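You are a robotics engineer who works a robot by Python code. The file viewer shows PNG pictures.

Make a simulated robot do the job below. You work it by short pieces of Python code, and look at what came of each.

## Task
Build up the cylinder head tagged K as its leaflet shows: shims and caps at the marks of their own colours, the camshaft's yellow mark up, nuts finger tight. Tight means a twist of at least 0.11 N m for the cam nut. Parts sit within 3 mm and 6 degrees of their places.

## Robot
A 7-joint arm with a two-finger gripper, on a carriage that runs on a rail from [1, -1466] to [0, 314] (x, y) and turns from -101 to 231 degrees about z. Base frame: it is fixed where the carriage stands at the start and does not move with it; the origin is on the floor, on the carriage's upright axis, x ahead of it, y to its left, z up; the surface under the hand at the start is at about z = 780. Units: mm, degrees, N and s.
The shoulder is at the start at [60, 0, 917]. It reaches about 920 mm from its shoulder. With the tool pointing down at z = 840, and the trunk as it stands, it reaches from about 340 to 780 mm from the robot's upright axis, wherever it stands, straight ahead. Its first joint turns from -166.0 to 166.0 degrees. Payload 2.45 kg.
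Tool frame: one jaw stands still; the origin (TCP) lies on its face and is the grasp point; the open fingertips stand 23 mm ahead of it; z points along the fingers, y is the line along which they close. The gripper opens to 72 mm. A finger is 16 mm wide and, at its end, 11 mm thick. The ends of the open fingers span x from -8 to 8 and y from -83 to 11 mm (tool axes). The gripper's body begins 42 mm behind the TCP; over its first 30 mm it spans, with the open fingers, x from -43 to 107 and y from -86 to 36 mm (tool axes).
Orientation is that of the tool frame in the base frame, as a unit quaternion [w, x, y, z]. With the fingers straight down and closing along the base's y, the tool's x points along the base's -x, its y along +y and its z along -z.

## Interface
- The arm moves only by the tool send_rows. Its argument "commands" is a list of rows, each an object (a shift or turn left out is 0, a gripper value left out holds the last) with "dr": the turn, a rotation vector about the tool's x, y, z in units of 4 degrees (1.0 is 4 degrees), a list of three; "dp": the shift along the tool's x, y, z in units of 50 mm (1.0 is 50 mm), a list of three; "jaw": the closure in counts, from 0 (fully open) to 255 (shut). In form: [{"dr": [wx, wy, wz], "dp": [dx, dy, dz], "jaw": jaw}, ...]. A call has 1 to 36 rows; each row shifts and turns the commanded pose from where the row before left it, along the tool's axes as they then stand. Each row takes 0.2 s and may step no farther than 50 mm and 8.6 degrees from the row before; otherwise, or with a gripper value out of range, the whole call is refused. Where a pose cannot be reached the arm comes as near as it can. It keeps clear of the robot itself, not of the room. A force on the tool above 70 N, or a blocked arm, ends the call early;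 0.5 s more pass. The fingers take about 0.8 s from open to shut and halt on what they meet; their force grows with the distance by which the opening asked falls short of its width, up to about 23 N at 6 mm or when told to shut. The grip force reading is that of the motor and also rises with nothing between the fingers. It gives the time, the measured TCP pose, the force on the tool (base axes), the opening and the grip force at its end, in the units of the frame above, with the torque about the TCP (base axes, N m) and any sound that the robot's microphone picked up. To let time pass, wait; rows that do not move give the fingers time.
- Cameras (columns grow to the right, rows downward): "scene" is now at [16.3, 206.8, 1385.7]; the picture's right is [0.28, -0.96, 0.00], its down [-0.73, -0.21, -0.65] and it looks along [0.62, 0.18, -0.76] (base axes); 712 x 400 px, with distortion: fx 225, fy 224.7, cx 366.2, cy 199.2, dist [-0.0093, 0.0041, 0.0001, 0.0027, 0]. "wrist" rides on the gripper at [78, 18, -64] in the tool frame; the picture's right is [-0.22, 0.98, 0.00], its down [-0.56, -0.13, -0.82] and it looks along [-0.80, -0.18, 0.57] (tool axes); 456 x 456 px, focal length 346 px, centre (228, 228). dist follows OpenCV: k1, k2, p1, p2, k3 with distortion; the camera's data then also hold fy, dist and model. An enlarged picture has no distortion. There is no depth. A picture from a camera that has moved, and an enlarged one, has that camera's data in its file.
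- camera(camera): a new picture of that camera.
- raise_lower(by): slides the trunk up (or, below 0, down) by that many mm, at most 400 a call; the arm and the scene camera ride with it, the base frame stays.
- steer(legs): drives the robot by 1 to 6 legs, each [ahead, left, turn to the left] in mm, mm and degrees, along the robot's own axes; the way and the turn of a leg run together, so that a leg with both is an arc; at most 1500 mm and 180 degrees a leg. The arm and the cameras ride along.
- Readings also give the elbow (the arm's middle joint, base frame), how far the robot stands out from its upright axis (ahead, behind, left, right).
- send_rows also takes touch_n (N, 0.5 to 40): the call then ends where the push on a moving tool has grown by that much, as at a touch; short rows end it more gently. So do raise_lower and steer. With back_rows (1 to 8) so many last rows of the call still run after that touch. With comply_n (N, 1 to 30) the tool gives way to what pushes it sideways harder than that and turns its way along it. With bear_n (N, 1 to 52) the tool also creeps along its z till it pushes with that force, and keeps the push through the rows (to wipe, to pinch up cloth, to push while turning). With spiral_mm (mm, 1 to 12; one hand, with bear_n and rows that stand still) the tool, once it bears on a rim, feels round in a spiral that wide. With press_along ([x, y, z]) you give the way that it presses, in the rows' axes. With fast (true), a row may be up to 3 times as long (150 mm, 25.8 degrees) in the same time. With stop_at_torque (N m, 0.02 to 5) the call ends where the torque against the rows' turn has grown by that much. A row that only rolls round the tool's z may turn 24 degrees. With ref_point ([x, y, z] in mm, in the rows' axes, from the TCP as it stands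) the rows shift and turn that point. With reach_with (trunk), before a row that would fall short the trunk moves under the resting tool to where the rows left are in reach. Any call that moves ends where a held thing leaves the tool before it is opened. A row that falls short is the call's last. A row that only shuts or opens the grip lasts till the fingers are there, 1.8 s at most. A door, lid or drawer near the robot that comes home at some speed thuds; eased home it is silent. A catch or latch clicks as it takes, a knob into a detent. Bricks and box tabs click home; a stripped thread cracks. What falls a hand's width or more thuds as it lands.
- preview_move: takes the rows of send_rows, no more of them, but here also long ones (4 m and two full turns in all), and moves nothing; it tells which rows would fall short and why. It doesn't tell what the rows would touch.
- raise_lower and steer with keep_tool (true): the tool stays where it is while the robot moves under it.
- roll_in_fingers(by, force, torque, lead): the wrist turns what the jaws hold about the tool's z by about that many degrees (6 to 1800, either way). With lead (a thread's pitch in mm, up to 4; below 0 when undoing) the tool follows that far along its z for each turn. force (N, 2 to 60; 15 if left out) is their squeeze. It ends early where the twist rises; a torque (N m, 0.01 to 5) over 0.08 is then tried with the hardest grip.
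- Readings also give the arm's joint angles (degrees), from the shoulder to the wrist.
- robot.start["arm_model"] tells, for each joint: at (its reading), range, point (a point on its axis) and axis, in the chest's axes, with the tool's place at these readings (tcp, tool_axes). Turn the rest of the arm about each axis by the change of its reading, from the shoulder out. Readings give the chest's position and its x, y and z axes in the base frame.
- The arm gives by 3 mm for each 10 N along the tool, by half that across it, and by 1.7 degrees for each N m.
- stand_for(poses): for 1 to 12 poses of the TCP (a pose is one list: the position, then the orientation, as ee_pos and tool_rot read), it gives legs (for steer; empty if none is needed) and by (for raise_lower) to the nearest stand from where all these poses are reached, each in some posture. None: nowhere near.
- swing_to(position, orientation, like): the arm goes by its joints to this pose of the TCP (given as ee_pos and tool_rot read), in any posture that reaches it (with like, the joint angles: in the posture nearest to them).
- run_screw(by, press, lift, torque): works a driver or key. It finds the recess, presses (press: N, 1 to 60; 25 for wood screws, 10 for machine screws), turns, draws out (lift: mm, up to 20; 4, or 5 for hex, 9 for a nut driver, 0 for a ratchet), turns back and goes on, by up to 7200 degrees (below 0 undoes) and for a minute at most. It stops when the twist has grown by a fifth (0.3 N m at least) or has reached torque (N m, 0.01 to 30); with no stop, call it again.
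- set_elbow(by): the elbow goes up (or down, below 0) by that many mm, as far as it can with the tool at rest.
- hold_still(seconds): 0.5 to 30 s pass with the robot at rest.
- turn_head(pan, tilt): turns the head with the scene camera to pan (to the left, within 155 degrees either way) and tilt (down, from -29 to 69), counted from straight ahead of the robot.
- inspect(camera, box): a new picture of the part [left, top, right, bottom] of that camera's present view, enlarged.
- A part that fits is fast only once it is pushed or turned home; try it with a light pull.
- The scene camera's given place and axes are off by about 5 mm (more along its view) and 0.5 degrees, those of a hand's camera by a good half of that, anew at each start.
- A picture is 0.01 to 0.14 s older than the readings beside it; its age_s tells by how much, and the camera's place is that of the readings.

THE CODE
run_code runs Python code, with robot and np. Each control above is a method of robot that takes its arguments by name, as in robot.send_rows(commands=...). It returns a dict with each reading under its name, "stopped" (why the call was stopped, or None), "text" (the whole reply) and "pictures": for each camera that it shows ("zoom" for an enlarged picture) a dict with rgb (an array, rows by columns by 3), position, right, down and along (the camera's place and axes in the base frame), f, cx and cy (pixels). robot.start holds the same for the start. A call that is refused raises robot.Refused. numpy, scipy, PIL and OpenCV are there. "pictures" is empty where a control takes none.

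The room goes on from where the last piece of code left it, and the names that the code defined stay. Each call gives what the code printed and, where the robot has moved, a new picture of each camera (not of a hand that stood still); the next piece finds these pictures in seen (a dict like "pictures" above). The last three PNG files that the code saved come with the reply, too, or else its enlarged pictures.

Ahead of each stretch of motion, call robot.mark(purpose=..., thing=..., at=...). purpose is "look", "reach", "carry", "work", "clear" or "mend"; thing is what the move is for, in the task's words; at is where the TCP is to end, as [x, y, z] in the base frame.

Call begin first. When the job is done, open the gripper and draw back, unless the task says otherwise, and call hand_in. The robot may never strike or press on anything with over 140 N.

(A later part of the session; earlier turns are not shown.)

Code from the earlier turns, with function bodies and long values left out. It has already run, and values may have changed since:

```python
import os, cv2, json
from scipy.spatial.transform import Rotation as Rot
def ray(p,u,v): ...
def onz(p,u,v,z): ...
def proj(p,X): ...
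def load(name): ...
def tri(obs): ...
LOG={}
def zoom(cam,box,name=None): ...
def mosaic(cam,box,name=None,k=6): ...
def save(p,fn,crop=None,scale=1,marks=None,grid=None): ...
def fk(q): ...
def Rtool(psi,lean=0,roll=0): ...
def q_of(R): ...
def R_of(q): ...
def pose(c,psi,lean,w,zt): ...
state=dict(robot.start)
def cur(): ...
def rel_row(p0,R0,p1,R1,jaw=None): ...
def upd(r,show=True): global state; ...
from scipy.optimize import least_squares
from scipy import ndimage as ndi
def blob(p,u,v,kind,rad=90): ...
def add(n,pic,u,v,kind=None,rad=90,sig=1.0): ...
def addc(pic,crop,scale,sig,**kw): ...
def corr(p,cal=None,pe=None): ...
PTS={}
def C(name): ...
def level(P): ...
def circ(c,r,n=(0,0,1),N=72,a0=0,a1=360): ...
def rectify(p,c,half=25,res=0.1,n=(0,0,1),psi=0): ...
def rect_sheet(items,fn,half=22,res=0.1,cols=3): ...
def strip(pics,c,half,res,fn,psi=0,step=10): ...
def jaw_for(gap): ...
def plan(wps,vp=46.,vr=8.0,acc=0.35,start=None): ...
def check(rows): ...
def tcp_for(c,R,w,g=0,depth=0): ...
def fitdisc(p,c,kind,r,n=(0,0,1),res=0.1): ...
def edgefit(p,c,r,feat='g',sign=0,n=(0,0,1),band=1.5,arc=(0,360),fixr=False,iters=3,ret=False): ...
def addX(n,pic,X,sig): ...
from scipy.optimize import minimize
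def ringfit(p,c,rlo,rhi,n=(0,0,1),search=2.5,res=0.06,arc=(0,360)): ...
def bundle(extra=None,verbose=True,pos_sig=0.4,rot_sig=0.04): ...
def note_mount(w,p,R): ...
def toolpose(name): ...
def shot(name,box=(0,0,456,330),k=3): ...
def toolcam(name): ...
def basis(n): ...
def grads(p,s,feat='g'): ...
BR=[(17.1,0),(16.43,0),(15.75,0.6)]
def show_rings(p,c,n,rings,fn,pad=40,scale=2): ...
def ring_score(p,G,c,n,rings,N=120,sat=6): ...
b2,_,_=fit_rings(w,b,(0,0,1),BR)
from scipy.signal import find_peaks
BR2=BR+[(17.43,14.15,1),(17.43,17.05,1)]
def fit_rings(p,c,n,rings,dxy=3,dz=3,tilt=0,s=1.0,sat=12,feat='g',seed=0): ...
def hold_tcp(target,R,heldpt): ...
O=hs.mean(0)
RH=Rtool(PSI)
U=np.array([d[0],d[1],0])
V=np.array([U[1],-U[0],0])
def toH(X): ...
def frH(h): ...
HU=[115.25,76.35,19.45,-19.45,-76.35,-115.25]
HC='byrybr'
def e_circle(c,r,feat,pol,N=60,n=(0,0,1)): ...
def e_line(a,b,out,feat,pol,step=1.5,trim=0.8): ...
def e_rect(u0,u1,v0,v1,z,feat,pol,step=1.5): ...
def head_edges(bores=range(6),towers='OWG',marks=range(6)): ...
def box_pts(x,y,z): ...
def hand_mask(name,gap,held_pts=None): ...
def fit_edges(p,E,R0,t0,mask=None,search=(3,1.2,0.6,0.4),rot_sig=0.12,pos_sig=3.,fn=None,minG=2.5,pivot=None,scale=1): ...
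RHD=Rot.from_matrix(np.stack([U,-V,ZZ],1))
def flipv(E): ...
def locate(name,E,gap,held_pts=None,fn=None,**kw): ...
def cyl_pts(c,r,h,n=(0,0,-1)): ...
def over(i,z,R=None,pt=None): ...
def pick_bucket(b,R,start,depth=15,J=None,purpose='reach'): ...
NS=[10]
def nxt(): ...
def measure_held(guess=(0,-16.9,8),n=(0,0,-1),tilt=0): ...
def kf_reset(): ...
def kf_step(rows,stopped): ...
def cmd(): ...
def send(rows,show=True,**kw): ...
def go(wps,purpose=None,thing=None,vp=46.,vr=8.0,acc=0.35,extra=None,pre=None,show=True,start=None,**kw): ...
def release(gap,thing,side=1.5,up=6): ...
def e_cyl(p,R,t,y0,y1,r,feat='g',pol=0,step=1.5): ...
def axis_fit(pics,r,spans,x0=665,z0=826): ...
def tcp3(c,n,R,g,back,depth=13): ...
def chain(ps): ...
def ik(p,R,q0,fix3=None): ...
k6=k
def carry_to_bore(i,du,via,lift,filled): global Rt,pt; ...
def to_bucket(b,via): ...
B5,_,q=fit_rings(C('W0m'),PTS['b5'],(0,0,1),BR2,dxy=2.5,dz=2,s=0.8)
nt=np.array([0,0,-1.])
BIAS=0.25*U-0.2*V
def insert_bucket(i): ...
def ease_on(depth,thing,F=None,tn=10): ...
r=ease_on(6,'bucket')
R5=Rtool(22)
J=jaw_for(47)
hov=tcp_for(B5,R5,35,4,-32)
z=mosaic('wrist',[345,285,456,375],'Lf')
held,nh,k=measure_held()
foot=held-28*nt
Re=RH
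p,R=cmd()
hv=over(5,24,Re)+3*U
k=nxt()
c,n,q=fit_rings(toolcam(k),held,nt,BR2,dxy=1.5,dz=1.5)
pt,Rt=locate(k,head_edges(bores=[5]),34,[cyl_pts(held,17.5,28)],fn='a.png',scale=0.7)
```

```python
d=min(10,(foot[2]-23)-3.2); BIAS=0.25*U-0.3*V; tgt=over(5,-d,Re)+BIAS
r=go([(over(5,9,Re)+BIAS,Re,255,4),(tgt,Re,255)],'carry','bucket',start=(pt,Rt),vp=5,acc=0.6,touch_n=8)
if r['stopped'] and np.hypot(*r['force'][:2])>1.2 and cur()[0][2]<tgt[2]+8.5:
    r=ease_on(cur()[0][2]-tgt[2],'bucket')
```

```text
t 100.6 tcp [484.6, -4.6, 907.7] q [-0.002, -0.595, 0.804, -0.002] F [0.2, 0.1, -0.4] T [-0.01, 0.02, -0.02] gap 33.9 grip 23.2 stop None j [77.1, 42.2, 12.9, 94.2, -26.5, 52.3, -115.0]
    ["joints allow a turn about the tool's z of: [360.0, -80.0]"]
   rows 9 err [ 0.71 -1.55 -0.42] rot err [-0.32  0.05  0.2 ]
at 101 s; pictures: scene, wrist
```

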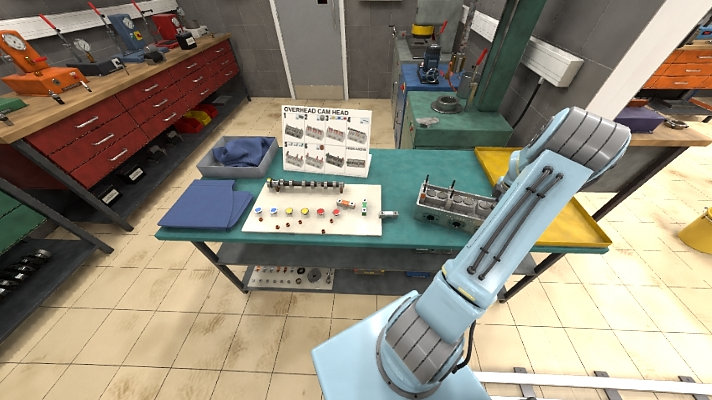

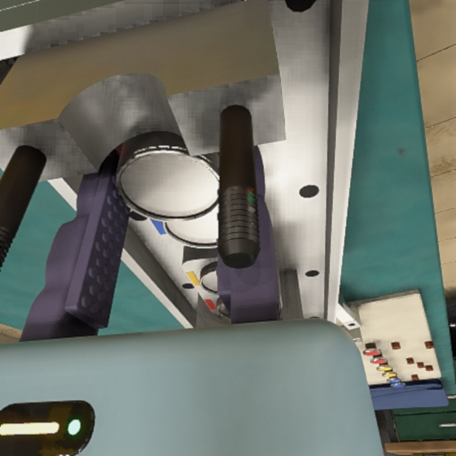

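```python
W=C('W3')
c,n,q=fit_rings(W,PTS['sY1'],(0,0,1),[(11.95,0)],dxy=2,dz=2,feat='y',sat=40); print(c,q)
G=grads(W,1.0)
rs=np.arange(13.5,16.5,.03); sc=np.array([ring_score(W,G,c,(0,0,1),[(r,0)],sat=15)[0] for r in rs]); print([(round(float(rs[i]),2),round(float(sc[i]),2)) for i in find_peaks(sc,height=0.2,distance=5)[0]])
ds=np.arange(0,8,.05); sc=np.array([ring_score(W,G,c,(0,0,1),[(15.45,d,1)],sat=15)[0] for d in ds]); print([(round(float(ds[i]),2),round(float(sc[i]),2)) for i in find_peaks(sc,height=0.15,distance=5)[0]])
mk=np.vstack([proj(W,circ(c-[0,0,d],r,N=36)) for r,d in ((15.45,0.4),(15.45,3.5))]); lo=mk.min(0)-40; hi=mk.max(0)+40
save(W,'a.png',crop=[lo[0],lo[1],hi[0],hi[1]],scale=2.6,marks=mk)
W=C(k6); u,v=proj(W,PTS['sY1'])[0]; save(W,'b.png',crop=[u-130,v-130,u+130,v+70],scale=4)
W=C('W2'); G=grads(W,1.0); ds=np.arange(0.9,4,.05)
def far_score(d):
    v=W['position']-b2; a=np.degrees(np.arctan2(v[1],v[0]))+180; X=circ(b2-[0,0,d],15.7,a0=a-50,a1=a+50,N=40); uv=proj(W,X)
    return ndi.map_coordinates(W['rgb'].mean(2),(uv[:,::-1]-.5).T,order=1).mean()
print([(round(float(d),2),int(far_score(d))) for d in ds[::2]])
```

```text
[526.57 773.45 806.31] [0.68]
[(14.82, 0.68)]
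[(0.6, 0.59), (3.45, 0.68)]
[(0.9, 52), (1.0, 47), (1.1, 43), (1.2, 42), (1.3, 43), (1.4, 44), (1.5, 48), (1.6, 52), (1.7, 57), (1.8, 63), (1.9, 70), (2.0, 80), (2.1, 91), (2.2, 103), (2.3, 117), (2.4, 132), (2.5, 146), (2.6, 160), (2.7, 172), (2.8, 184), (2.9, 194), (3.0, 203), (3.1, 211), (3.2, 218), (3.3, 224), (3.4, 229), (3.5, 233), (3.6, 236), (3.7, 238), (3.8, 240), (3.9, 241)]
at 101 s; pictures: a.png, b.png
```

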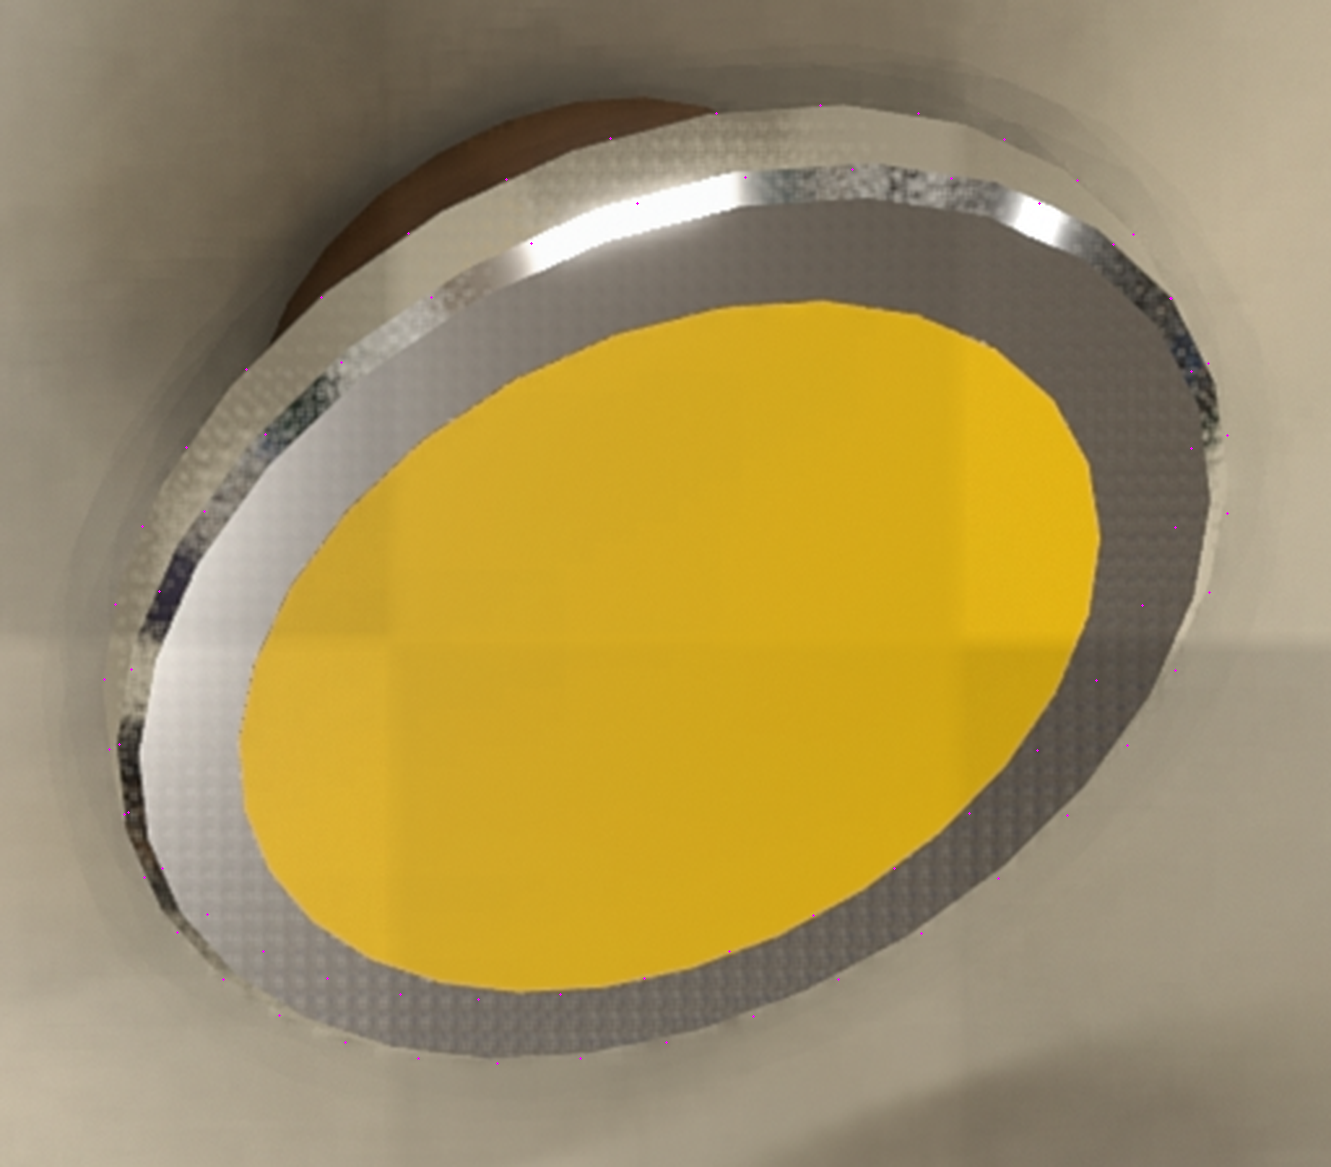

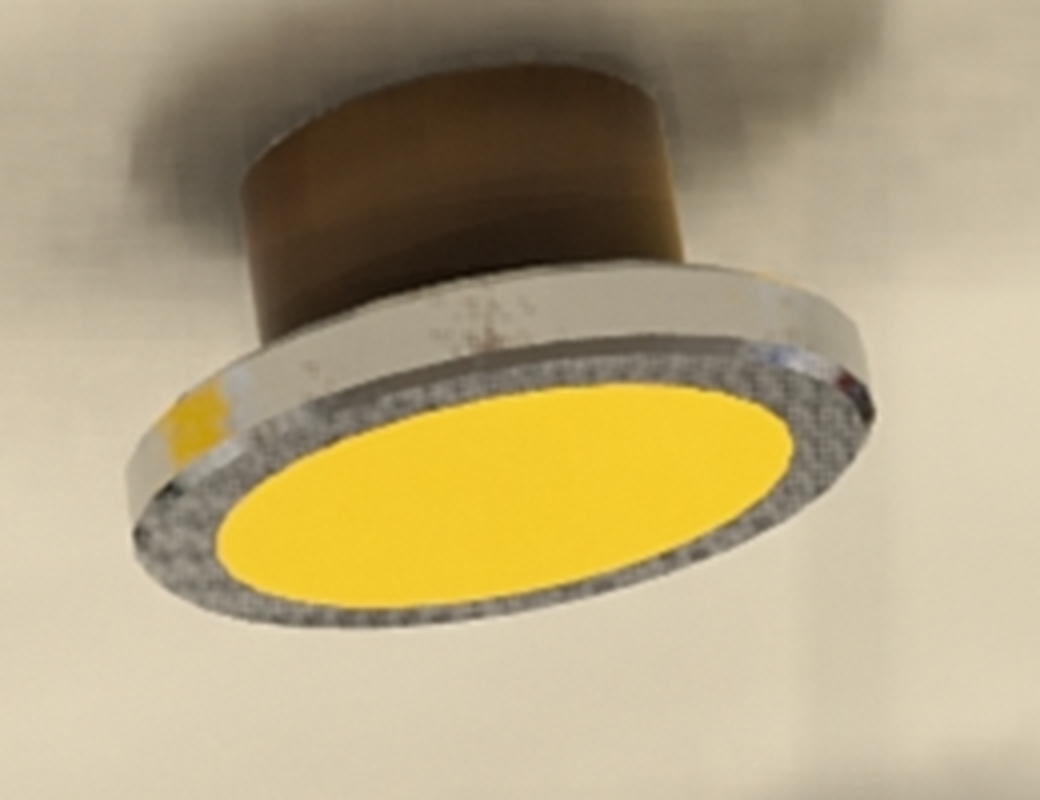

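```python
LASTFIT={}
def fit_edges(p,E,R0,t0,mask=None,search=(3,1.2,0.6,0.4),rot_sig=0.12,pos_sig=3.,fn=None,minG=2.5,pivot=None,scale=1,quiet=False):
    X=np.array([e[0] for e in E]);T=np.array([e[1] for e in E]);N=np.array([e[2] for e in E]);F=np.array([e[3] for e in E]);P=np.array([e[4] for e in E])
    im=cv2.GaussianBlur(p['rgb'].astype(np.float32),(0,0),1.0); r_,g_,b_=im[...,0],im[...,1],im[...,2]
    FT={'r':r_-(g_+b_)/2,'b':b_-(r_+g_)/2,'y':(r_+g_)/2-b_,'g':(r_+g_+b_)/3,'n':g_-(r_+b_)/2,'o':r_-b_}
    H,Wd=r_.shape; x=np.zeros(6); pv=np.array(p['position'] if pivot is None else pivot,float)
    def tf(x): dR=Rot.from_rotvec(np.radians(x[3:])); return dR*R0, dR.apply(t0-pv)+pv+x[:3]
    for sr in search:
        R,t=tf(x); Xw=R.apply(X)+t; dep=(Xw-p['position'])@p['along']; uv=proj(p,Xw); tt=proj(p,Xw+0.1*R.apply(T))-uv; tt/=np.linalg.norm(tt,axis=1)[:,None]+1e-9
        nn=np.stack([tt[:,1],-tt[:,0]],1); nn*=np.where(((proj(p,Xw+0.1*R.apply(N))-uv)*nn).sum(1)<0,-1,1)[:,None]
        ppm=p['f']/np.maximum(dep,1); ss=np.linspace(-1,1,61); S=uv[:,None,:]+(ss[None,:]*np.maximum(sr*ppm,3)[:,None])[...,None]*nn[:,None,:]
        ok=(dep>30)&(S[...,0].min(1)>3)&(S[...,1].min(1)>3)&(S[...,0].max(1)<Wd-4)&(S[...,1].max(1)<H-4)
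        if mask is not None:
            Si=np.clip(np.nan_to_num(S).clip(-1e5,1e5).astype(int),0,[Wd-1,H-1]); ok&=~mask[Si[...,1],Si[...,0]].any(1)
        tg=np.zeros_like(uv); st=np.zeros(len(X))
        for f in set(F):
            i=np.nonzero(ok&(F==f))[0]
            if not len(i): continue
            Sa=S[i]+.75*nn[i][:,None,:]-.5; Sb=S[i]-.75*nn[i][:,None,:]-.5
            g=(ndi.map_coordinates(FT[f],[Sa[...,1],Sa[...,0]],order=1)-ndi.map_coordinates(FT[f],[Sb[...,1],Sb[...,0]],order=1))/1.5
            g=np.where(P[i][:,None]==0,np.abs(g),g*P[i][:,None]); k=(g*(1-0.3*ss**2)).argmax(1); st[i]=g[np.arange(len(i)),k]*((k>0)&(k<60)); tg[i]=S[i,k]
        ok&=st>minG; i=np.nonzero(ok)[0]
        def res(x,raw=False):
            R,t=tf(x); e=((proj(p,R.apply(X[i])+t)-tg[i])*nn[i]).sum(1)/ppm[i]
            if raw: return e
            sg=max(0.06,sr/6); e=e/sg; e=np.sign(e)*np.sqrt(np.log1p(e**2))
            return np.concatenate([e*0.5,x[:3]/pos_sig,x[3:]/rot_sig])
        s=least_squares(res,x); x=s.x
    e=res(x,True); R,t=tf(x); sdv=np.sqrt(np.diag(np.linalg.pinv(s.jac.T@s.jac)))
    LASTFIT.update(i=i,tg=tg[i],nn=nn[i],ppm=ppm[i],x=x,p=p,e=e)
    if not quiet: print('   fit: shift',x[:3],'+-',sdv[:3],'rot',x[3:],'n',len(i),'inl',int((np.abs(e)<0.15).sum()))
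    if fn: save(p,fn,marks=proj(p,R.apply(X[i])+t),scale=scale)
    return R,t
HP=dict(sp=38.9,r=17.65,mL=9.,m0=19.9,m1=24.3,mz=0.3,tO=143.7,tW=47.9,tG=-143.7,tT=9.,tw=38.,ts=13.,tz=25.2,tv=0.)
def e_lineN(a,b,out,feat,pol,n,trim=0.8):
    a=np.array(a,float);b=np.array(b,float);L=np.linalg.norm(b-a);t=(b-a)/L
    return [(a+t*s,t,np.array(out,float),feat,pol) for s in np.linspace(trim,L-trim,n)]
def e_rectN(u0,u1,v0,v1,z,feat,pol,nu,nv):
    return e_lineN((u0,v0,z),(u1,v0,z),(0,-1,0),feat,pol,nu)+e_lineN((u0,v1,z),(u1,v1,z),(0,1,0),feat,pol,nu)+e_lineN((u0,v0,z),(u0,v1,z),(-1,0,0),feat,pol,nv)+e_lineN((u1,v0,z),(u1,v1,z),(1,0,0),feat,pol,nv)
def head_edges(bores=range(6),towers='OWG',marks=range(6),h=None):
    h=h or HP; hu=[c+s*h['sp']/2 for c in (95.8,0,-95.8) for s in (1,-1)]; E=[]
    for i in bores: E+=e_circle((hu[i],0,0),h['r'],'g',+1)
    for i in marks: E+=e_rectN(hu[i]-h['mL'],hu[i]+h['mL'],h['m0'],h['m1'],h['mz'],HC[i],-1,12,5)
    for t in towers:
        u=h['t'+t]; E+=e_rectN(u-h['tT'],u+h['tT'],h['ts']+h['tv'],h['tw']+h['tv'],h['tz'],'g',0,10,18)+e_rectN(u-h['tT'],u+h['tT'],-h['tw']+h['tv'],-h['ts']+h['tv'],h['tz'],'g',0,10,18)
    return E
print([ (k,np.round(LOG[k]['tcp']).tolist()) for k in LOG if 'true' in LOG[k]])
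hc=[cyl_pts((0,-17,8),18.5,29)]
views={'W7':([2,3,4,5],hc),'W8':([2,3,5],None),'W12':([0,1,2],hc),'W16':([1,2,3,5],hc),'W17':([1,2,5],hc),'W20':([1,2],hc),'W25':([1],hc),'W28':([5],hc),'W0m':(range(6),None)}
for it in range(2):
    D=[]
    for k_,(bs,hp_) in views.items():
        fit_edges(corr(LOG[k_]),flipv(head_edges(bs)),RHD,O,hand_mask(k_,46 if k_=='W8' else 34,hp_),search=(3,1.2,0.7),quiet=True); D.append((bs,dict(LASTFIT)))
    keys=list(HP); h0=np.array([HP[q] for q in keys])
    X0=[np.array([e[0] for e in flipv(head_edges(bs))])[d['i']] for bs,d in D]
    JX=[np.stack([(np.array([e[0] for e in flipv(head_edges(bs,h=dict(HP,**{q:HP[q]+.1})))])[d['i']]-X0[j])/.1 for q in keys],-1) for j,(bs,d) in enumerate(D)]
    def res(y):
        dh=y[:len(keys)]; out=[dh/0.7]
        for j,(bs,d) in enumerate(D):
            x=y[len(keys)+6*j:][:6]; p=d['p']; dR=Rot.from_rotvec(np.radians(x[3:])); Xw=dR.apply(RHD.apply(X0[j]+JX[j]@dh)+O-p['position'])+p['position']+x[:3]
            e=((proj(p,Xw)-d['tg'])*d['nn']).sum(1)/d['ppm']/0.06; out+=[0.5*np.sign(e)*np.sqrt(np.log1p(e**2)),x[:3]/1.0,x[3:]/0.13]
        return np.concatenate(out)
    s=least_squares(res,np.concatenate([np.zeros(len(keys))]+[d['x'] for _,d in D]))
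    HP.update({q:float(v) for q,v in zip(keys,h0+s.x[:len(keys)])}); print({q:round(v,2) for q,v in HP.items()},s.cost)
print(s.x[len(keys):].reshape(-1,6))
```

```text
[('W7', [496.0, 36.0, 936.0]), ('W8', [495.0, 35.0, 930.0]), ('W12', [554.0, 213.0, 938.0]), ('W16', [545.0, 95.0, 939.0]), ('W17', [545.0, 96.0, 906.0]), ('W20', [522.0, 123.0, 941.0]), ('W21', [524.0, 123.0, 913.0]), ('W22', [524.0, 124.0, 914.0]), ('W25', [541.0, 181.0, 942.0]), ('W28', [485.0, 0.0, 943.0])]
{'sp': 38.91, 'r': 17.7, 'mL': 8.94, 'm0': 20.02, 'm1': 24.41, 'mz': 0.13, 'tO': 143.72, 'tW': 47.9, 'tG': -143.7, 'tT': 9.01, 'tw': 37.96, 'ts': 13.24, 'tz': 25.69, 'tv': 0.02} 99.0895360428903
{'sp': 38.91, 'r': 17.7, 'mL': 8.93, 'm0': 20.03, 'm1': 24.41, 'mz': 0.12, 'tO': 143.71, 'tW': 47.9, 'tG': -143.71, 'tT': 9.02, 'tw': 37.96, 'ts': 13.24, 'tz': 25.72, 'tv': 0.01} 96.02109553604797
[[ 0.16 -0.35 -0.48 -0.03  0.07  0.04]
 [ 0.11 -0.57  0.98 -0.06  0.01  0.08]
 [ 0.45 -1.21 -1.38  0.    0.02 -0.11]
 [ 0.2  -0.29 -0.3  -0.19 -0.02  0.01]
 [-0.11  0.13 -0.71  0.   -0.05  0.04]
 [ 0.21  0.4  -0.08  0.03 -0.04  0.04]
 [ 0.22 -0.38 -0.67 -0.1  -0.03 -0.  ]
 [ 0.34 -1.45  0.31 -0.04 -0.01  0.05]
 [-0.19  0.49  0.15 -0.01 -0.02  0.06]]
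at 101 s; pictures: none, as the robot has not moved
```

```python
TZ=HP['tz']
def e_arc_facing(p,c,r,feat,pol,half=55,N=30,n=(0,0,1)):
    e1,e2,n=basis(n); v=p-np.array(c); a=np.arctan2(v@e2,v@e1); t=a+np.radians(np.linspace(-half,half,N)); D=np.outer(np.cos(t),e1)+np.outer(np.sin(t),e2)
    return [(np.array(c)+r*d,np.cross(n,d),d,feat,pol) for d in D]
def fit_shim(p,c,col,up=(0,0,1),rot_sig=0.15,mask=None,fn=None,first=4):
    R0=Rot.from_matrix(np.stack(basis(up),1)); cam=R0.inv().apply(p['position']-c)
    E1=e_circle((0,0,0),11.95,col,-1,N=96)
    R,t=fit_edges(p,E1,R0,np.array(c,float),mask,search=(first,1.2,0.5),rot_sig=rot_sig,pivot=c,quiet=True)
    E=E1+e_circle((0,0,0),14.82,'g',0,N=72)+e_arc_facing(cam,(0,0,-3.45),15.45,'g',0)+e_arc_facing(cam,(0,0,-0.6),15.45,'g',0)
    R,t=fit_edges(p,E,R,t,mask,search=(0.3,0.25),rot_sig=rot_sig,pivot=t,minG=1.5)
    n=R.apply([0,0,1])
    if fn: show_rings(p,t,n,[(11.95,0),(14.82,0),(15.45,3.45)],fn,pad=70,scale=1.8)
    return t,n
def to_shim(name,R_=None,via=(),up=100):
    R_=R_ or RH; p,R=cmd(); J=jaw_for(41); b=PTS[name]; hov=tcp_for(b,R_,31,3,-22)
    go([(p+[0,0,up],R,J,35)]+list(via)+[(hov+[-3,-15,75],R_,J,70),(hov,R_,J)],'reach',{'r':'red','y':'yellow','b':'blue'}[name[1].lower()]+' shim')
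    k=nxt(); w=shot(k,(60,0,300,240),k=5)
    c,n=fit_shim(C(k),b,name[1].lower(),fn='a.png'); print(k,c,c-b); return c,k
J=jaw_for(43); robot.mark(purpose='clear',thing='bucket',at=[round(float(v),1) for v in cmd()[0]])
send([{'jaw':J},{'dp':[0,1.5/50,0],'jaw':J}],show=False)
c,k=to_shim('sR2',via=[((500,300,1000),RH,jaw_for(41),100)])
s=mosaic('scene',[410,165,520,245],'S9'); save(s,'b.png',scale=1.6)
```

```text
t 105.9 tcp [508.6, 586.5, 852.4] q [-0.001, -0.595, 0.804, 0.001] F [-0.2, -0.2, -0.1] T [-0.02, 0.0, 0.01] gap 40.9 grip 0.1 stop None j [12.3, 45.0, 15.2, 102.6, -29.3, 40.6, -39.1]
    ["joints allow a turn about the tool's z of: [340.0, -160.0]"]
   rows 19 err [-0.37 -0.27  0.98] rot err [0.02 0.16 0.2 ]
   fit: shift [-0.11 -0.1   0.19] +- [0.06 0.07 0.12] rot [ 0.02 -0.05 -0.  ] n 226 inl 226
W29 [527.08 581.22 806.69] [ 0.43 -0.08  0.27]
at 106 s; pictures: scene, wrist, a.png, b.png
```

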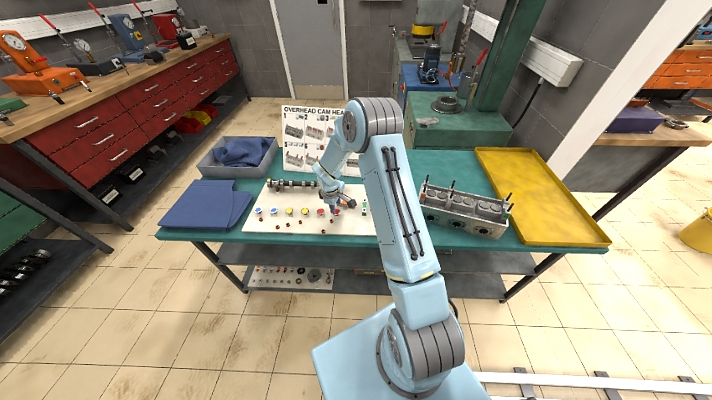

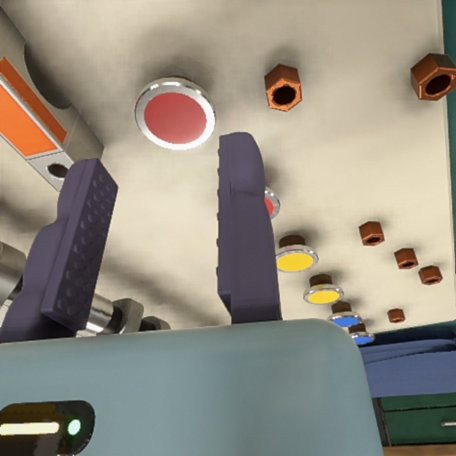

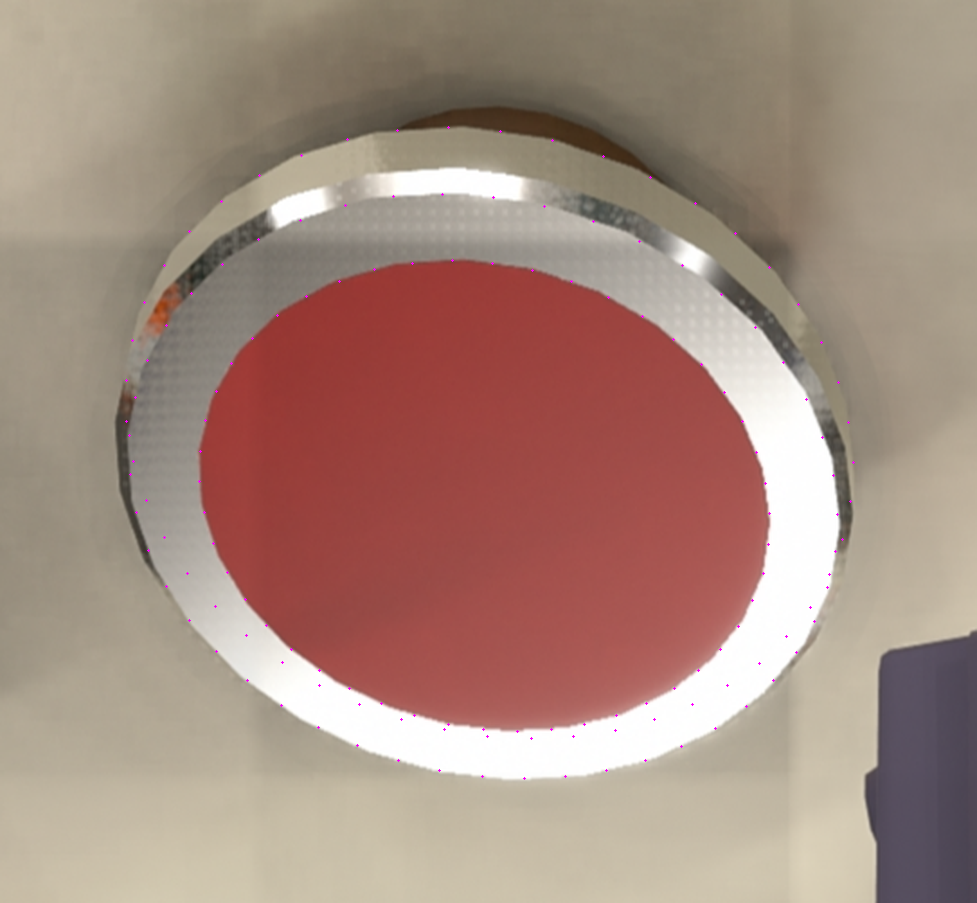

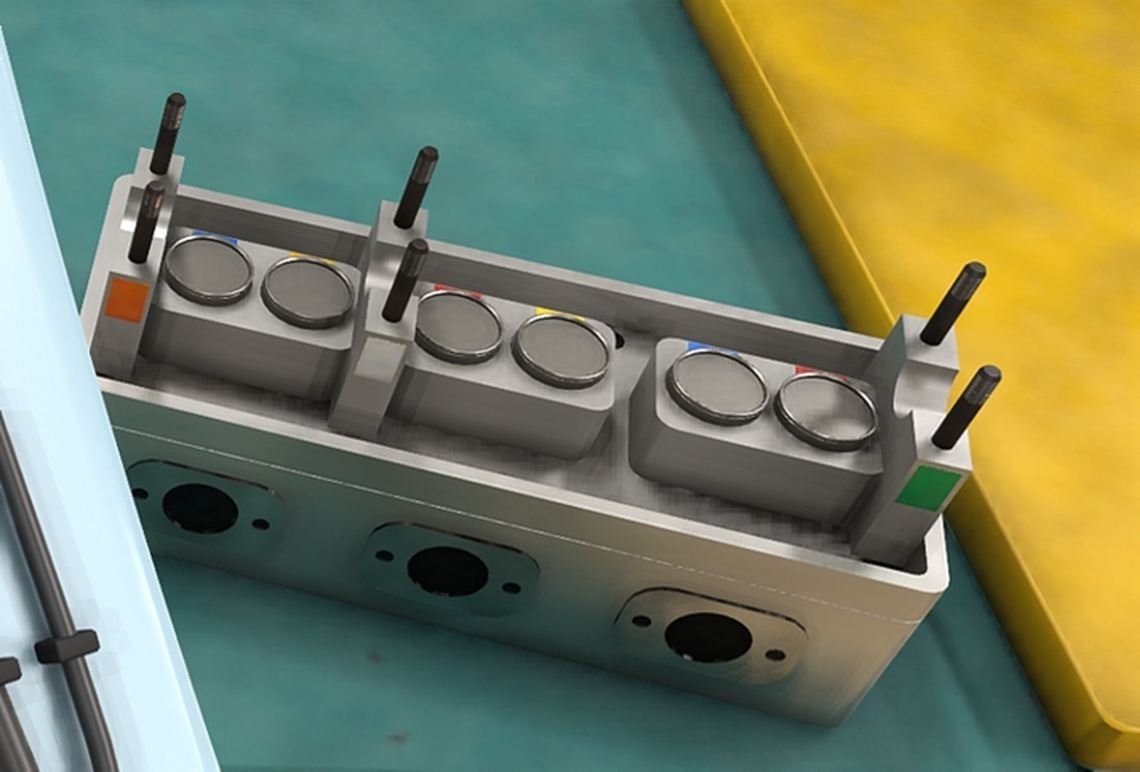

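```python
CN={'r':'red','y':'yellow','b':'blue'}
def shim_in_tool(col,guess,gap,rot_sig=0.3,fn=None,first=3):
    k=nxt(); shot(k,(100,80,240,220),k=6)
    return fit_shim(toolcam(k),np.array(guess,float),col,up=(0,0,-1),rot_sig=rot_sig,mask=fixed_mask(k),fn=fn,first=first)
def fixed_mask(name):
    tc=toolcam(name); m=np.zeros(tc['rgb'].shape[:2],np.uint8)
    cv2.fillConvexPoly(m,cv2.convexHull(np.clip(proj(tc,box_pts((-9,9),(-0.2,15),(-42,23.5))),-2e4,2e4).astype(np.int32)),1); return m>0
def pick_shim(c,k,col,R_=None,depth=3.7):
    R_=R_ or RH; J=jaw_for(41); th=CN[col]+' shim'
    go([(tcp_for(c,R_,31,2.2,-3),R_,J,5),(tcp_for(c,R_,31,1.0,depth),R_,J)],'reach',th,start=toolpose(k),vp=14,acc=0.5)
    g,n=shim_in_tool(col,(0,-16.5,23-depth),41); print('before closing',g)
    rows=[]; dz=g[2]-(23-depth+0.2); dy=g[1]+16.1
    if abs(dz)>0.55 or abs(g[0])>2 or abs(dy)>1.5: rows=[{'dp':[g[0]/50,dy/50,dz/50]}]
    send(rows+[{'jaw':255}])
    h,n=shim_in_tool(col,(g[0] if not rows else 0,-15.2,g[2]-(dz if rows else 0)),31,rot_sig=1.5,fn='a.png'); print('held',h,np.degrees(np.arcsin(n[:2])))
    return h,n
held,nh=pick_shim(c,k,'r')
```

```text
t 107.1 tcp [509.8, 585.8, 824.7] q [0.0, -0.592, 0.806, 0.001] F [-0.1, -0.2, 0.1] T [0.01, -0.03, -0.01] gap 40.9 grip 0.0 stop None j [11.7, 47.8, 14.1, 102.5, -29.2, 37.3, -37.2]
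    ["joints allow a turn about the tool's z of: [340.0, -160.0]"]
   rows 4 err [-1.52 -0.3  -1.29] rot err [ 0.09  0.07 -0.22]
   fit: shift [ 0.1   0.04 -0.1 ] +- [0.11 0.05 0.12] rot [ 0.05 -0.01 -0.  ] n 207 inl 204
before closing [ -0.12 -16.36  19.76]
t 107.9 tcp [510.5, 586.6, 826.2] q [0.0, -0.592, 0.806, 0.001] F [-0.7, -0.4, 0.7] T [-0.01, -0.03, 0.02] gap 29.1 grip 22.8 stop None j [11.7, 47.7, 14.1, 102.5, -29.2, 37.4, -37.2]
    ['mean force: [-0.17, 0.17, 0.29]', "joints allow a turn about the tool's z of: [340.0, -160.0]"]
   fit: shift [ 0.01  0.   -0.  ] +- [0.14 0.07 0.16] rot [ 0.02 -0.11  0.  ] n 189 inl 185
held [ -0.14 -14.74  20.65] [ 0.1  -0.88]
at 108 s; pictures: scene, wrist, a.png
```

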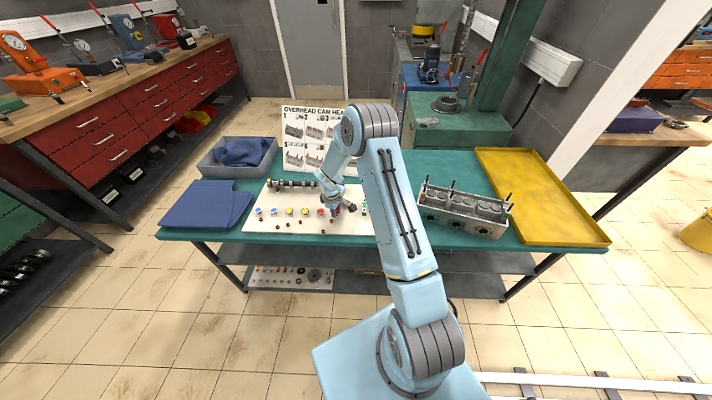

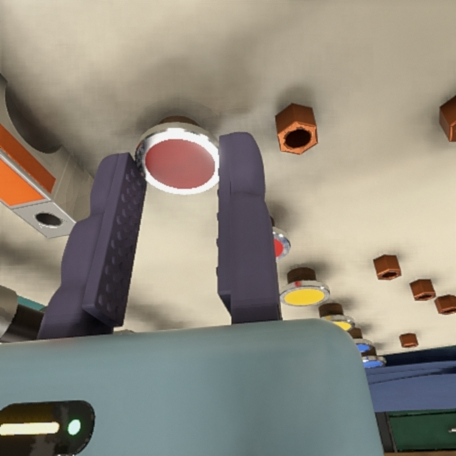

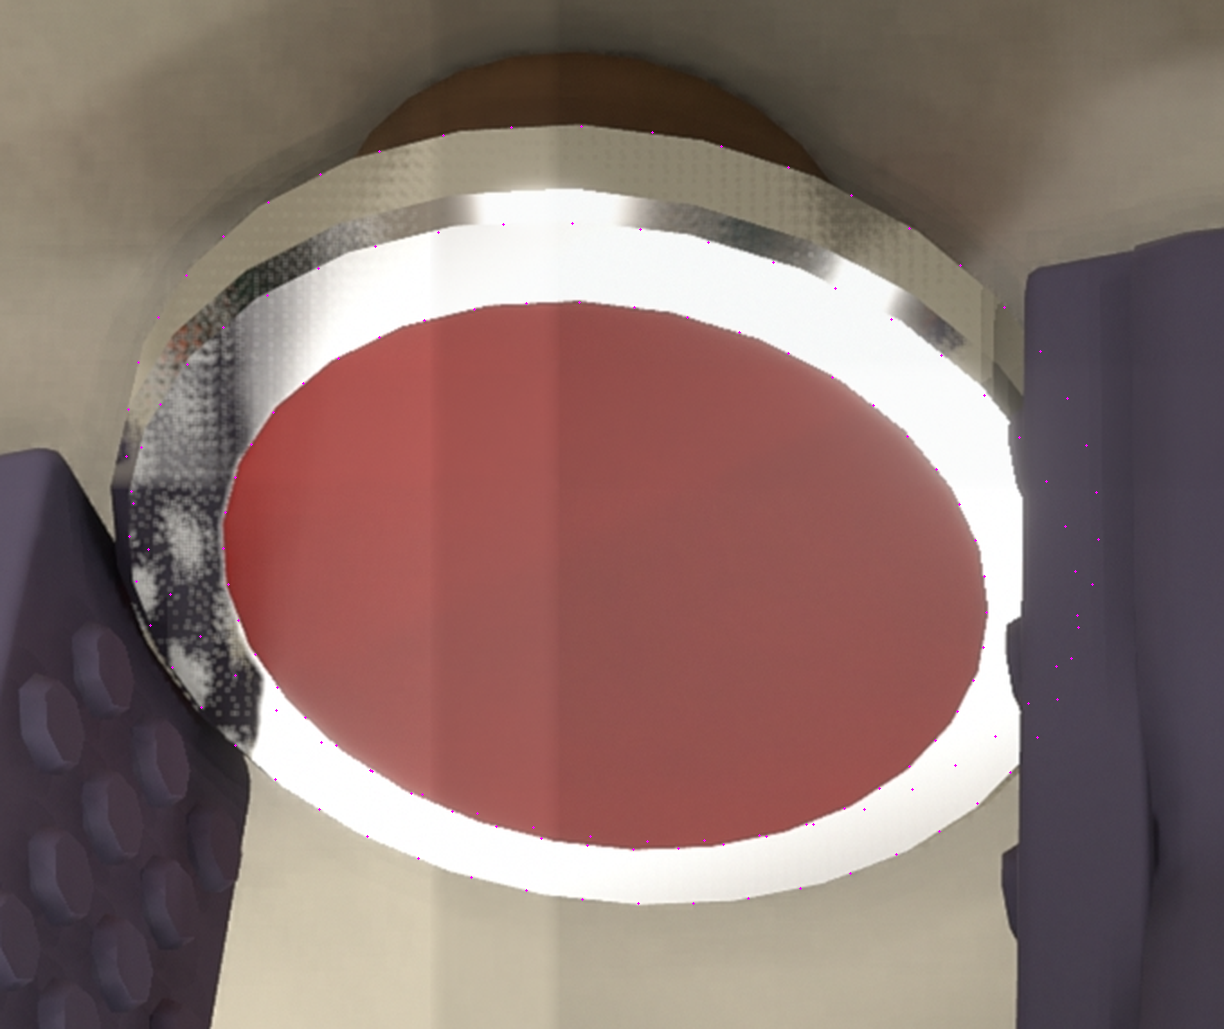

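```python
def lift_check(col,held):
    p,R=cmd(); go([(p+[0,0,12],R,255)],'carry',CN[col]+' shim',vp=8,acc=0.6,extra=[{'jaw':255}])
    h,n=shim_in_tool(col,held,31,rot_sig=1.5); print('held',h,np.degrees(np.arcsin(n[:2]))); return h,n
h2,nh=lift_check('r',held)
assert np.linalg.norm(h2-held)<0.35
held=h2
SEAT=6.2
def fit_bucket_rim(k,i,hp,fn=None):
    W=LOG[k]['true']; c=frH([HU[i],0,SEAT]); m=hand_mask(k,30,hp)
    E=e_circle((0,0,0),17.1,'g',0,N=120)+e_circle((0,0,0),16.43,'g',0,N=120)+e_circle((0,0,-0.6),15.75,'g',0,N=120)
    G=grads(W,1.0); G=(G[0]*~m,G[1]*~m); v=c-W['position']; v/=abs(v[2])
    g=np.arange(-1.5,1.51,.1); best=max((ring_score(W,G,c+[a,b,0],(0,0,1),BR,N=96,sat=12).mean(),a,b) for a in g for b in g)
    f=lambda x:-ring_score(W,G,c+[x[0],x[1],0],(0,0,1),BR,N=180,sat=12).mean()
    r=minimize(f,best[1:],method='Nelder-Mead',options=dict(xatol=.01,initial_simplex=np.array(best[1:])+[[0,0],[.08,0],[0,.08]])); c=c+[r.x[0],r.x[1],0]
    print('   rim',toH(c)-[HU[i],0,0],'score',round(-r.fun,2))
    if fn: show_rings(W,c,np.array([0,0,1.]),BR,fn,pad=150,scale=1.6)
    return c
def look_shim(i,col):
    global pt,Rt,held,rim
    k=nxt(); shot(k,(0,0,340,330),k=5)
    h,n=fit_shim(toolcam(k),held,col,up=(0,0,-1),rot_sig=1.5,mask=fixed_mask(k),first=2); print('held',h,np.degrees(np.arcsin(n[:2]))); held=h
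    hp=[cyl_pts(held,15.5,4)]
    pt,Rt=locate(k,head_edges(bores=[]),30,hp,fn='b.png',scale=0.5)
    rim=fit_bucket_rim(k,i,hp,'a.png')
    d=pt+Rt.apply(held+[0,0,4])-rim; print('shim foot - rim: u %.2f v %.2f z %.2f'%(d@U,d@V,d[2]),'tilt',np.degrees((Rt*RH.inv()).as_rotvec()))
def carry_shim(i,col,via,du=0,lift=55,hz=14):
    p,R=cmd(); hv=frH([HU[i]+du,0,SEAT+hz])-RH.apply(held+[0,0,4])
    go([(p+[0,0,lift],None,255,40),(via,RH,255,110),(hv+[0,0,78],RH,255,40),(hv,RH,255)],'carry',CN[col]+' shim',vp=40,acc=0.25)
    look_shim(i,col)
carry_shim(2,'r',(515,340,1000),du=-2)
```

```text
t 108.8 tcp [510.1, 586.0, 838.7] q [0.0, -0.592, 0.806, 0.001] F [0.4, 0.3, -1.0] T [-0.02, -0.01, 0.03] gap 29.1 grip 23.0 stop None j [12.1, 46.4, 14.6, 102.6, -29.2, 38.7, -38.0]
    ["joints allow a turn about the tool's z of: [340.0, -160.0]"]
   rows 4 err [-0.15  0.07  0.95] rot err [ 0.08  0.04 -0.  ]
   fit: shift [ 0.04  0.02 -0.03] +- [0.14 0.07 0.16] rot [ 0.03 -0.09  0.  ] n 189 inl 186
held [ -0.13 -14.73  20.65] [ 0.09 -0.88]
t 113.3 tcp [525.1, 122.7, 925.2] q [0.0, -0.596, 0.803, 0.001] F [-0.9, -0.1, 0.1] T [-0.02, -0.01, -0.02] gap 29.1 grip 23.2 stop None j [65.7, 37.6, 15.7, 100.6, -27.1, 51.0, -99.5]
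    ["joints allow a turn about the tool's z of: [360.0, -90.0]"]
   rows 19 err [-0.45  0.23 -0.43] rot err [0.09 0.07 0.36]
   fit: shift [-0.05 -0.02  0.04] +- [0.14 0.07 0.16] rot [ 0.02 -0.11  0.  ] n 189 inl 186
held [ -0.11 -14.75  20.63] [ 0.12 -0.79]
   fit: shift [0.45 0.43 0.21] +- [0.11 0.1  0.1 ] rot [ 0.02 -0.02  0.03] n 142 inl 133
   rim [-1.28 -0.07  6.2 ] score 0.28
shim foot - rim: u -0.09 v -0.14 z 14.12 tilt [0.13 0.01 0.22]
at 113 s; pictures: scene, wrist, b.png, a.png
```

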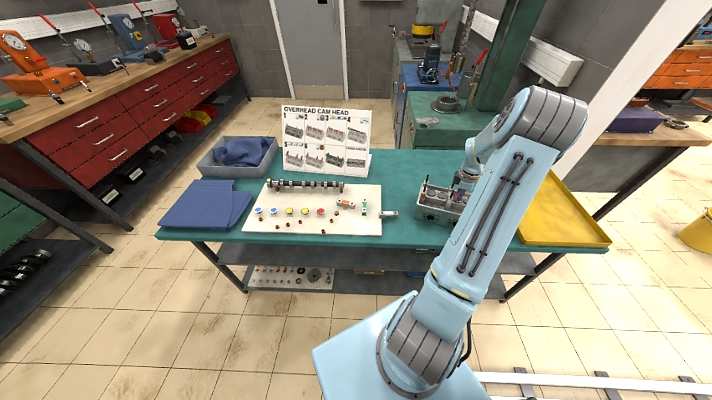

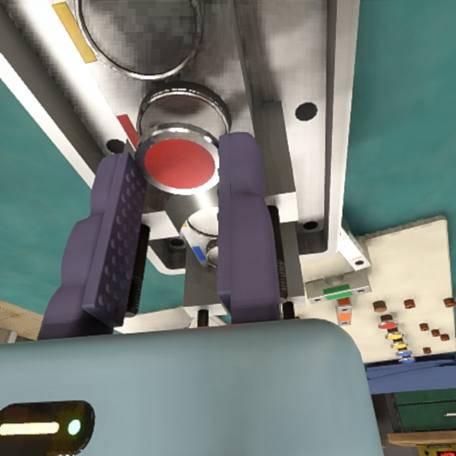

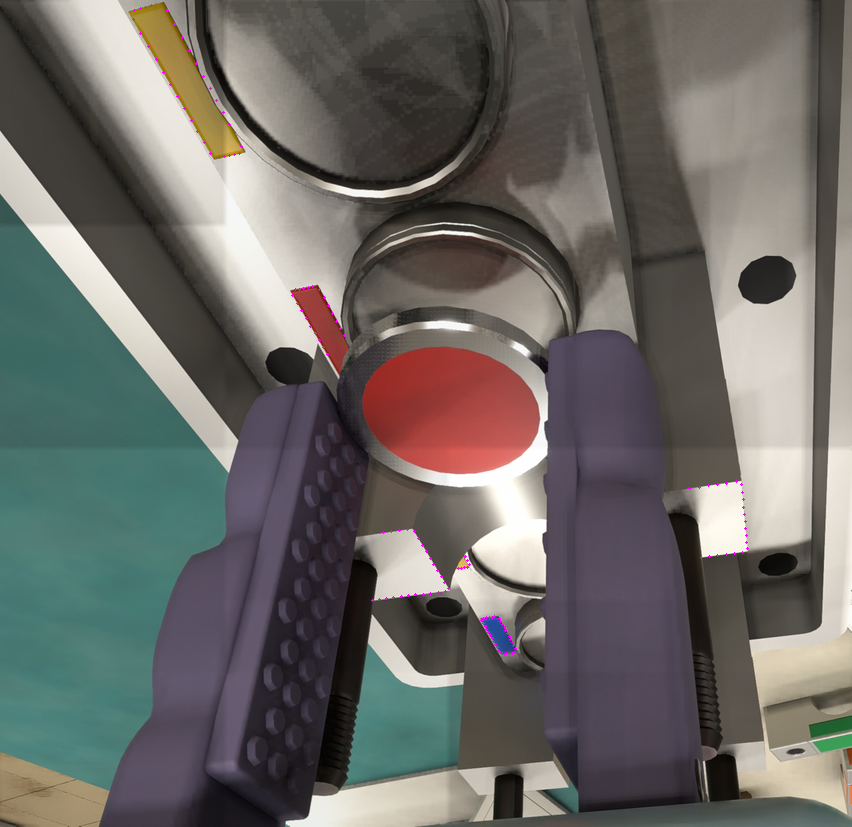

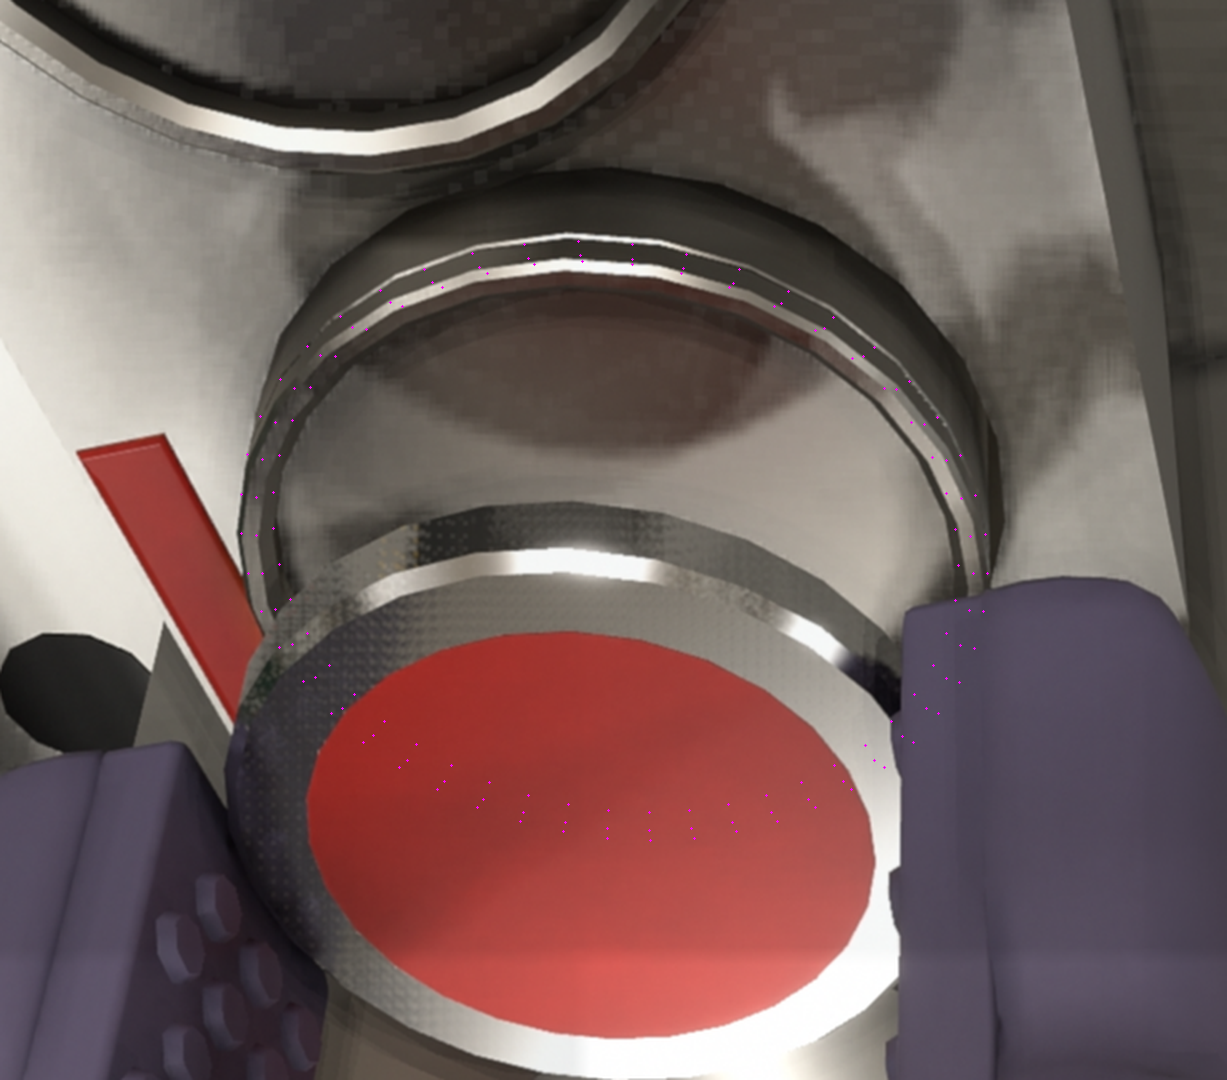

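```python
kcur=f'W{NS[0]}'
locate('W8',head_edges(bores=[2,3,5]),46)
c,n,q=fit_rings(LOG['W8']['true'],frH([HU[4],0,6.2]),(0,0,1),BR,dxy=1.5,dz=2); print('h5 bucket',toH(c)-[HU[4],0,0],q)
W=LOG['W8']['true']; G=grads(W,0.8); ds=np.arange(0.1,8,.04); sc=np.array([ring_score(W,G,c,(0,0,1),[(17.43,d,1)],sat=25)[0] for d in ds])
print([(round(float(ds[i]),2),round(float(sc[i]),2)) for i in find_peaks(sc,height=0.12,distance=4)[0]])
BR3=[(17.1,0),(16.43,0),(17.43,0.4,1),(17.43,1.6,1),(17.43,2.1,1)]
W=LOG[kcur]['true']; m=hand_mask(kcur,30,[cyl_pts(held,15.5,4)]); G=grads(W,1.0); G=(G[0]*~m,G[1]*~m)
wts=np.array([2,2,.7,.7,.7])
out=[]
for z in np.arange(5,7.6,.25):
    c=frH([HU[2],0,z]); g=np.arange(-1.5,1.51,.1)
    best=max((ring_score(W,G,c+a*U+b*V,(0,0,1),BR3,N=96,sat=12)@wts,round(a,2),round(b,2)) for a in g for b in g[5:-5]); print(z,np.round(best,2))
```

```text
fit: shift [ 0.14 -0.56  1.02] +- [0.21 0.11 0.21] rot [-0.06  0.02  0.08] n 196 inl 193
h5 bucket [0.1  0.74 5.83] [0.75 0.81 0.8 ]
[(0.3, 0.71), (1.66, 0.61), (2.14, 0.65)]
5.0 [2.75 0.7  0.8 ]
5.25 [2.87 0.6  0.7 ]
5.5 [2.84 0.4  0.6 ]
5.75 [2.89 0.3  0.5 ]
6.0 [2.78 0.2  0.5 ]
6.25 [2.87 0.   0.4 ]
6.5 [ 2.77 -0.1   0.3 ]
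6.75 [ 2.75 -0.3   0.3 ]
7.0 [ 2.66 -0.4   0.2 ]
7.25 [ 2.66 -0.6   0.2 ]
7.5 [ 2.57 -0.7   0.1 ]
at 113 s; pictures: none, as the robot has not moved
```

```python
SEAT=5.9
def fit_bucket_rim(k,i,hp,fn=None,c0=None,rng=1.0):
    W=LOG[k]['true']; c=frH([HU[i],0.3,SEAT]) if c0 is None else c0; m=hand_mask(k,30,hp)
    G=grads(W,1.0); G=(G[0]*~m,G[1]*~m); g=np.arange(-rng,rng+.01,.1)
    f=lambda x,N=180:-ring_score(W,G,c+[x[0],x[1],0],(0,0,1),BR3,N=N,sat=12)@wts
    best=min((f((a,b),96),a,b) for a in g for b in g)
    r=minimize(f,best[1:],method='Nelder-Mead',options=dict(xatol=.01,initial_simplex=np.array(best[1:])+[[0,0],[.08,0],[0,.08]])); c=c+[r.x[0],r.x[1],0]
    print('   rim',toH(c)-[HU[i],0,0],'score',round(-r.fun,2))
    if fn: show_rings(W,c,np.array([0,0,1.]),BR[:2],fn,pad=120,scale=1.6)
    return c
rim=fit_bucket_rim(kcur,2,[cyl_pts(held,15.5,4)]); rim0=rim.copy()
sf=held+[0,0,4]
go([(rim+[0,0,2.5]-RH.apply(sf),RH,255)],'carry','red shim',start=(pt,Rt),vp=5,acc=0.6)
look_shim(2,'r')
d=pt+Rt.apply(held+[0,0,4])-rim0; print('against first rim fit',d@U,d@V,d[2])
```

```text
rim [0.21 0.49 5.9 ] score 2.96
t 114.3 tcp [526.6, 123.7, 913.2] q [0.0, -0.595, 0.804, 0.001] F [-0.2, 0.0, -1.7] T [-0.05, 0.02, 0.0] gap 29.1 grip 22.9 stop None j [65.2, 38.7, 15.3, 100.9, -27.0, 49.3, -98.4]
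    ["joints allow a turn about the tool's z of: [360.0, -90.0]"]
   rows 4 err [-0.07 -0.76 -0.61] rot err [0.09 0.07 0.2 ]
   fit: shift [ 0.02  0.02 -0.03] +- [0.14 0.07 0.16] rot [-0.   -0.06  0.  ] n 192 inl 190
held [ -0.09 -14.73  20.6 ] [ 0.15 -0.82]
   fit: shift [ 0.91 -0.61 -0.68] +- [0.1  0.1  0.09] rot [-0.03 -0.05  0.05] n 125 inl 122
   rim [0.22 0.48 5.9 ] score 2.31
shim foot - rim: u 0.25 v 0.10 z 2.52 tilt [0.13 0.02 0.21]
against first rim fit 0.2587491662797065 0.089627170570437 2.523947871170776
at 114 s; pictures: scene, wrist, b.png, a.png
```

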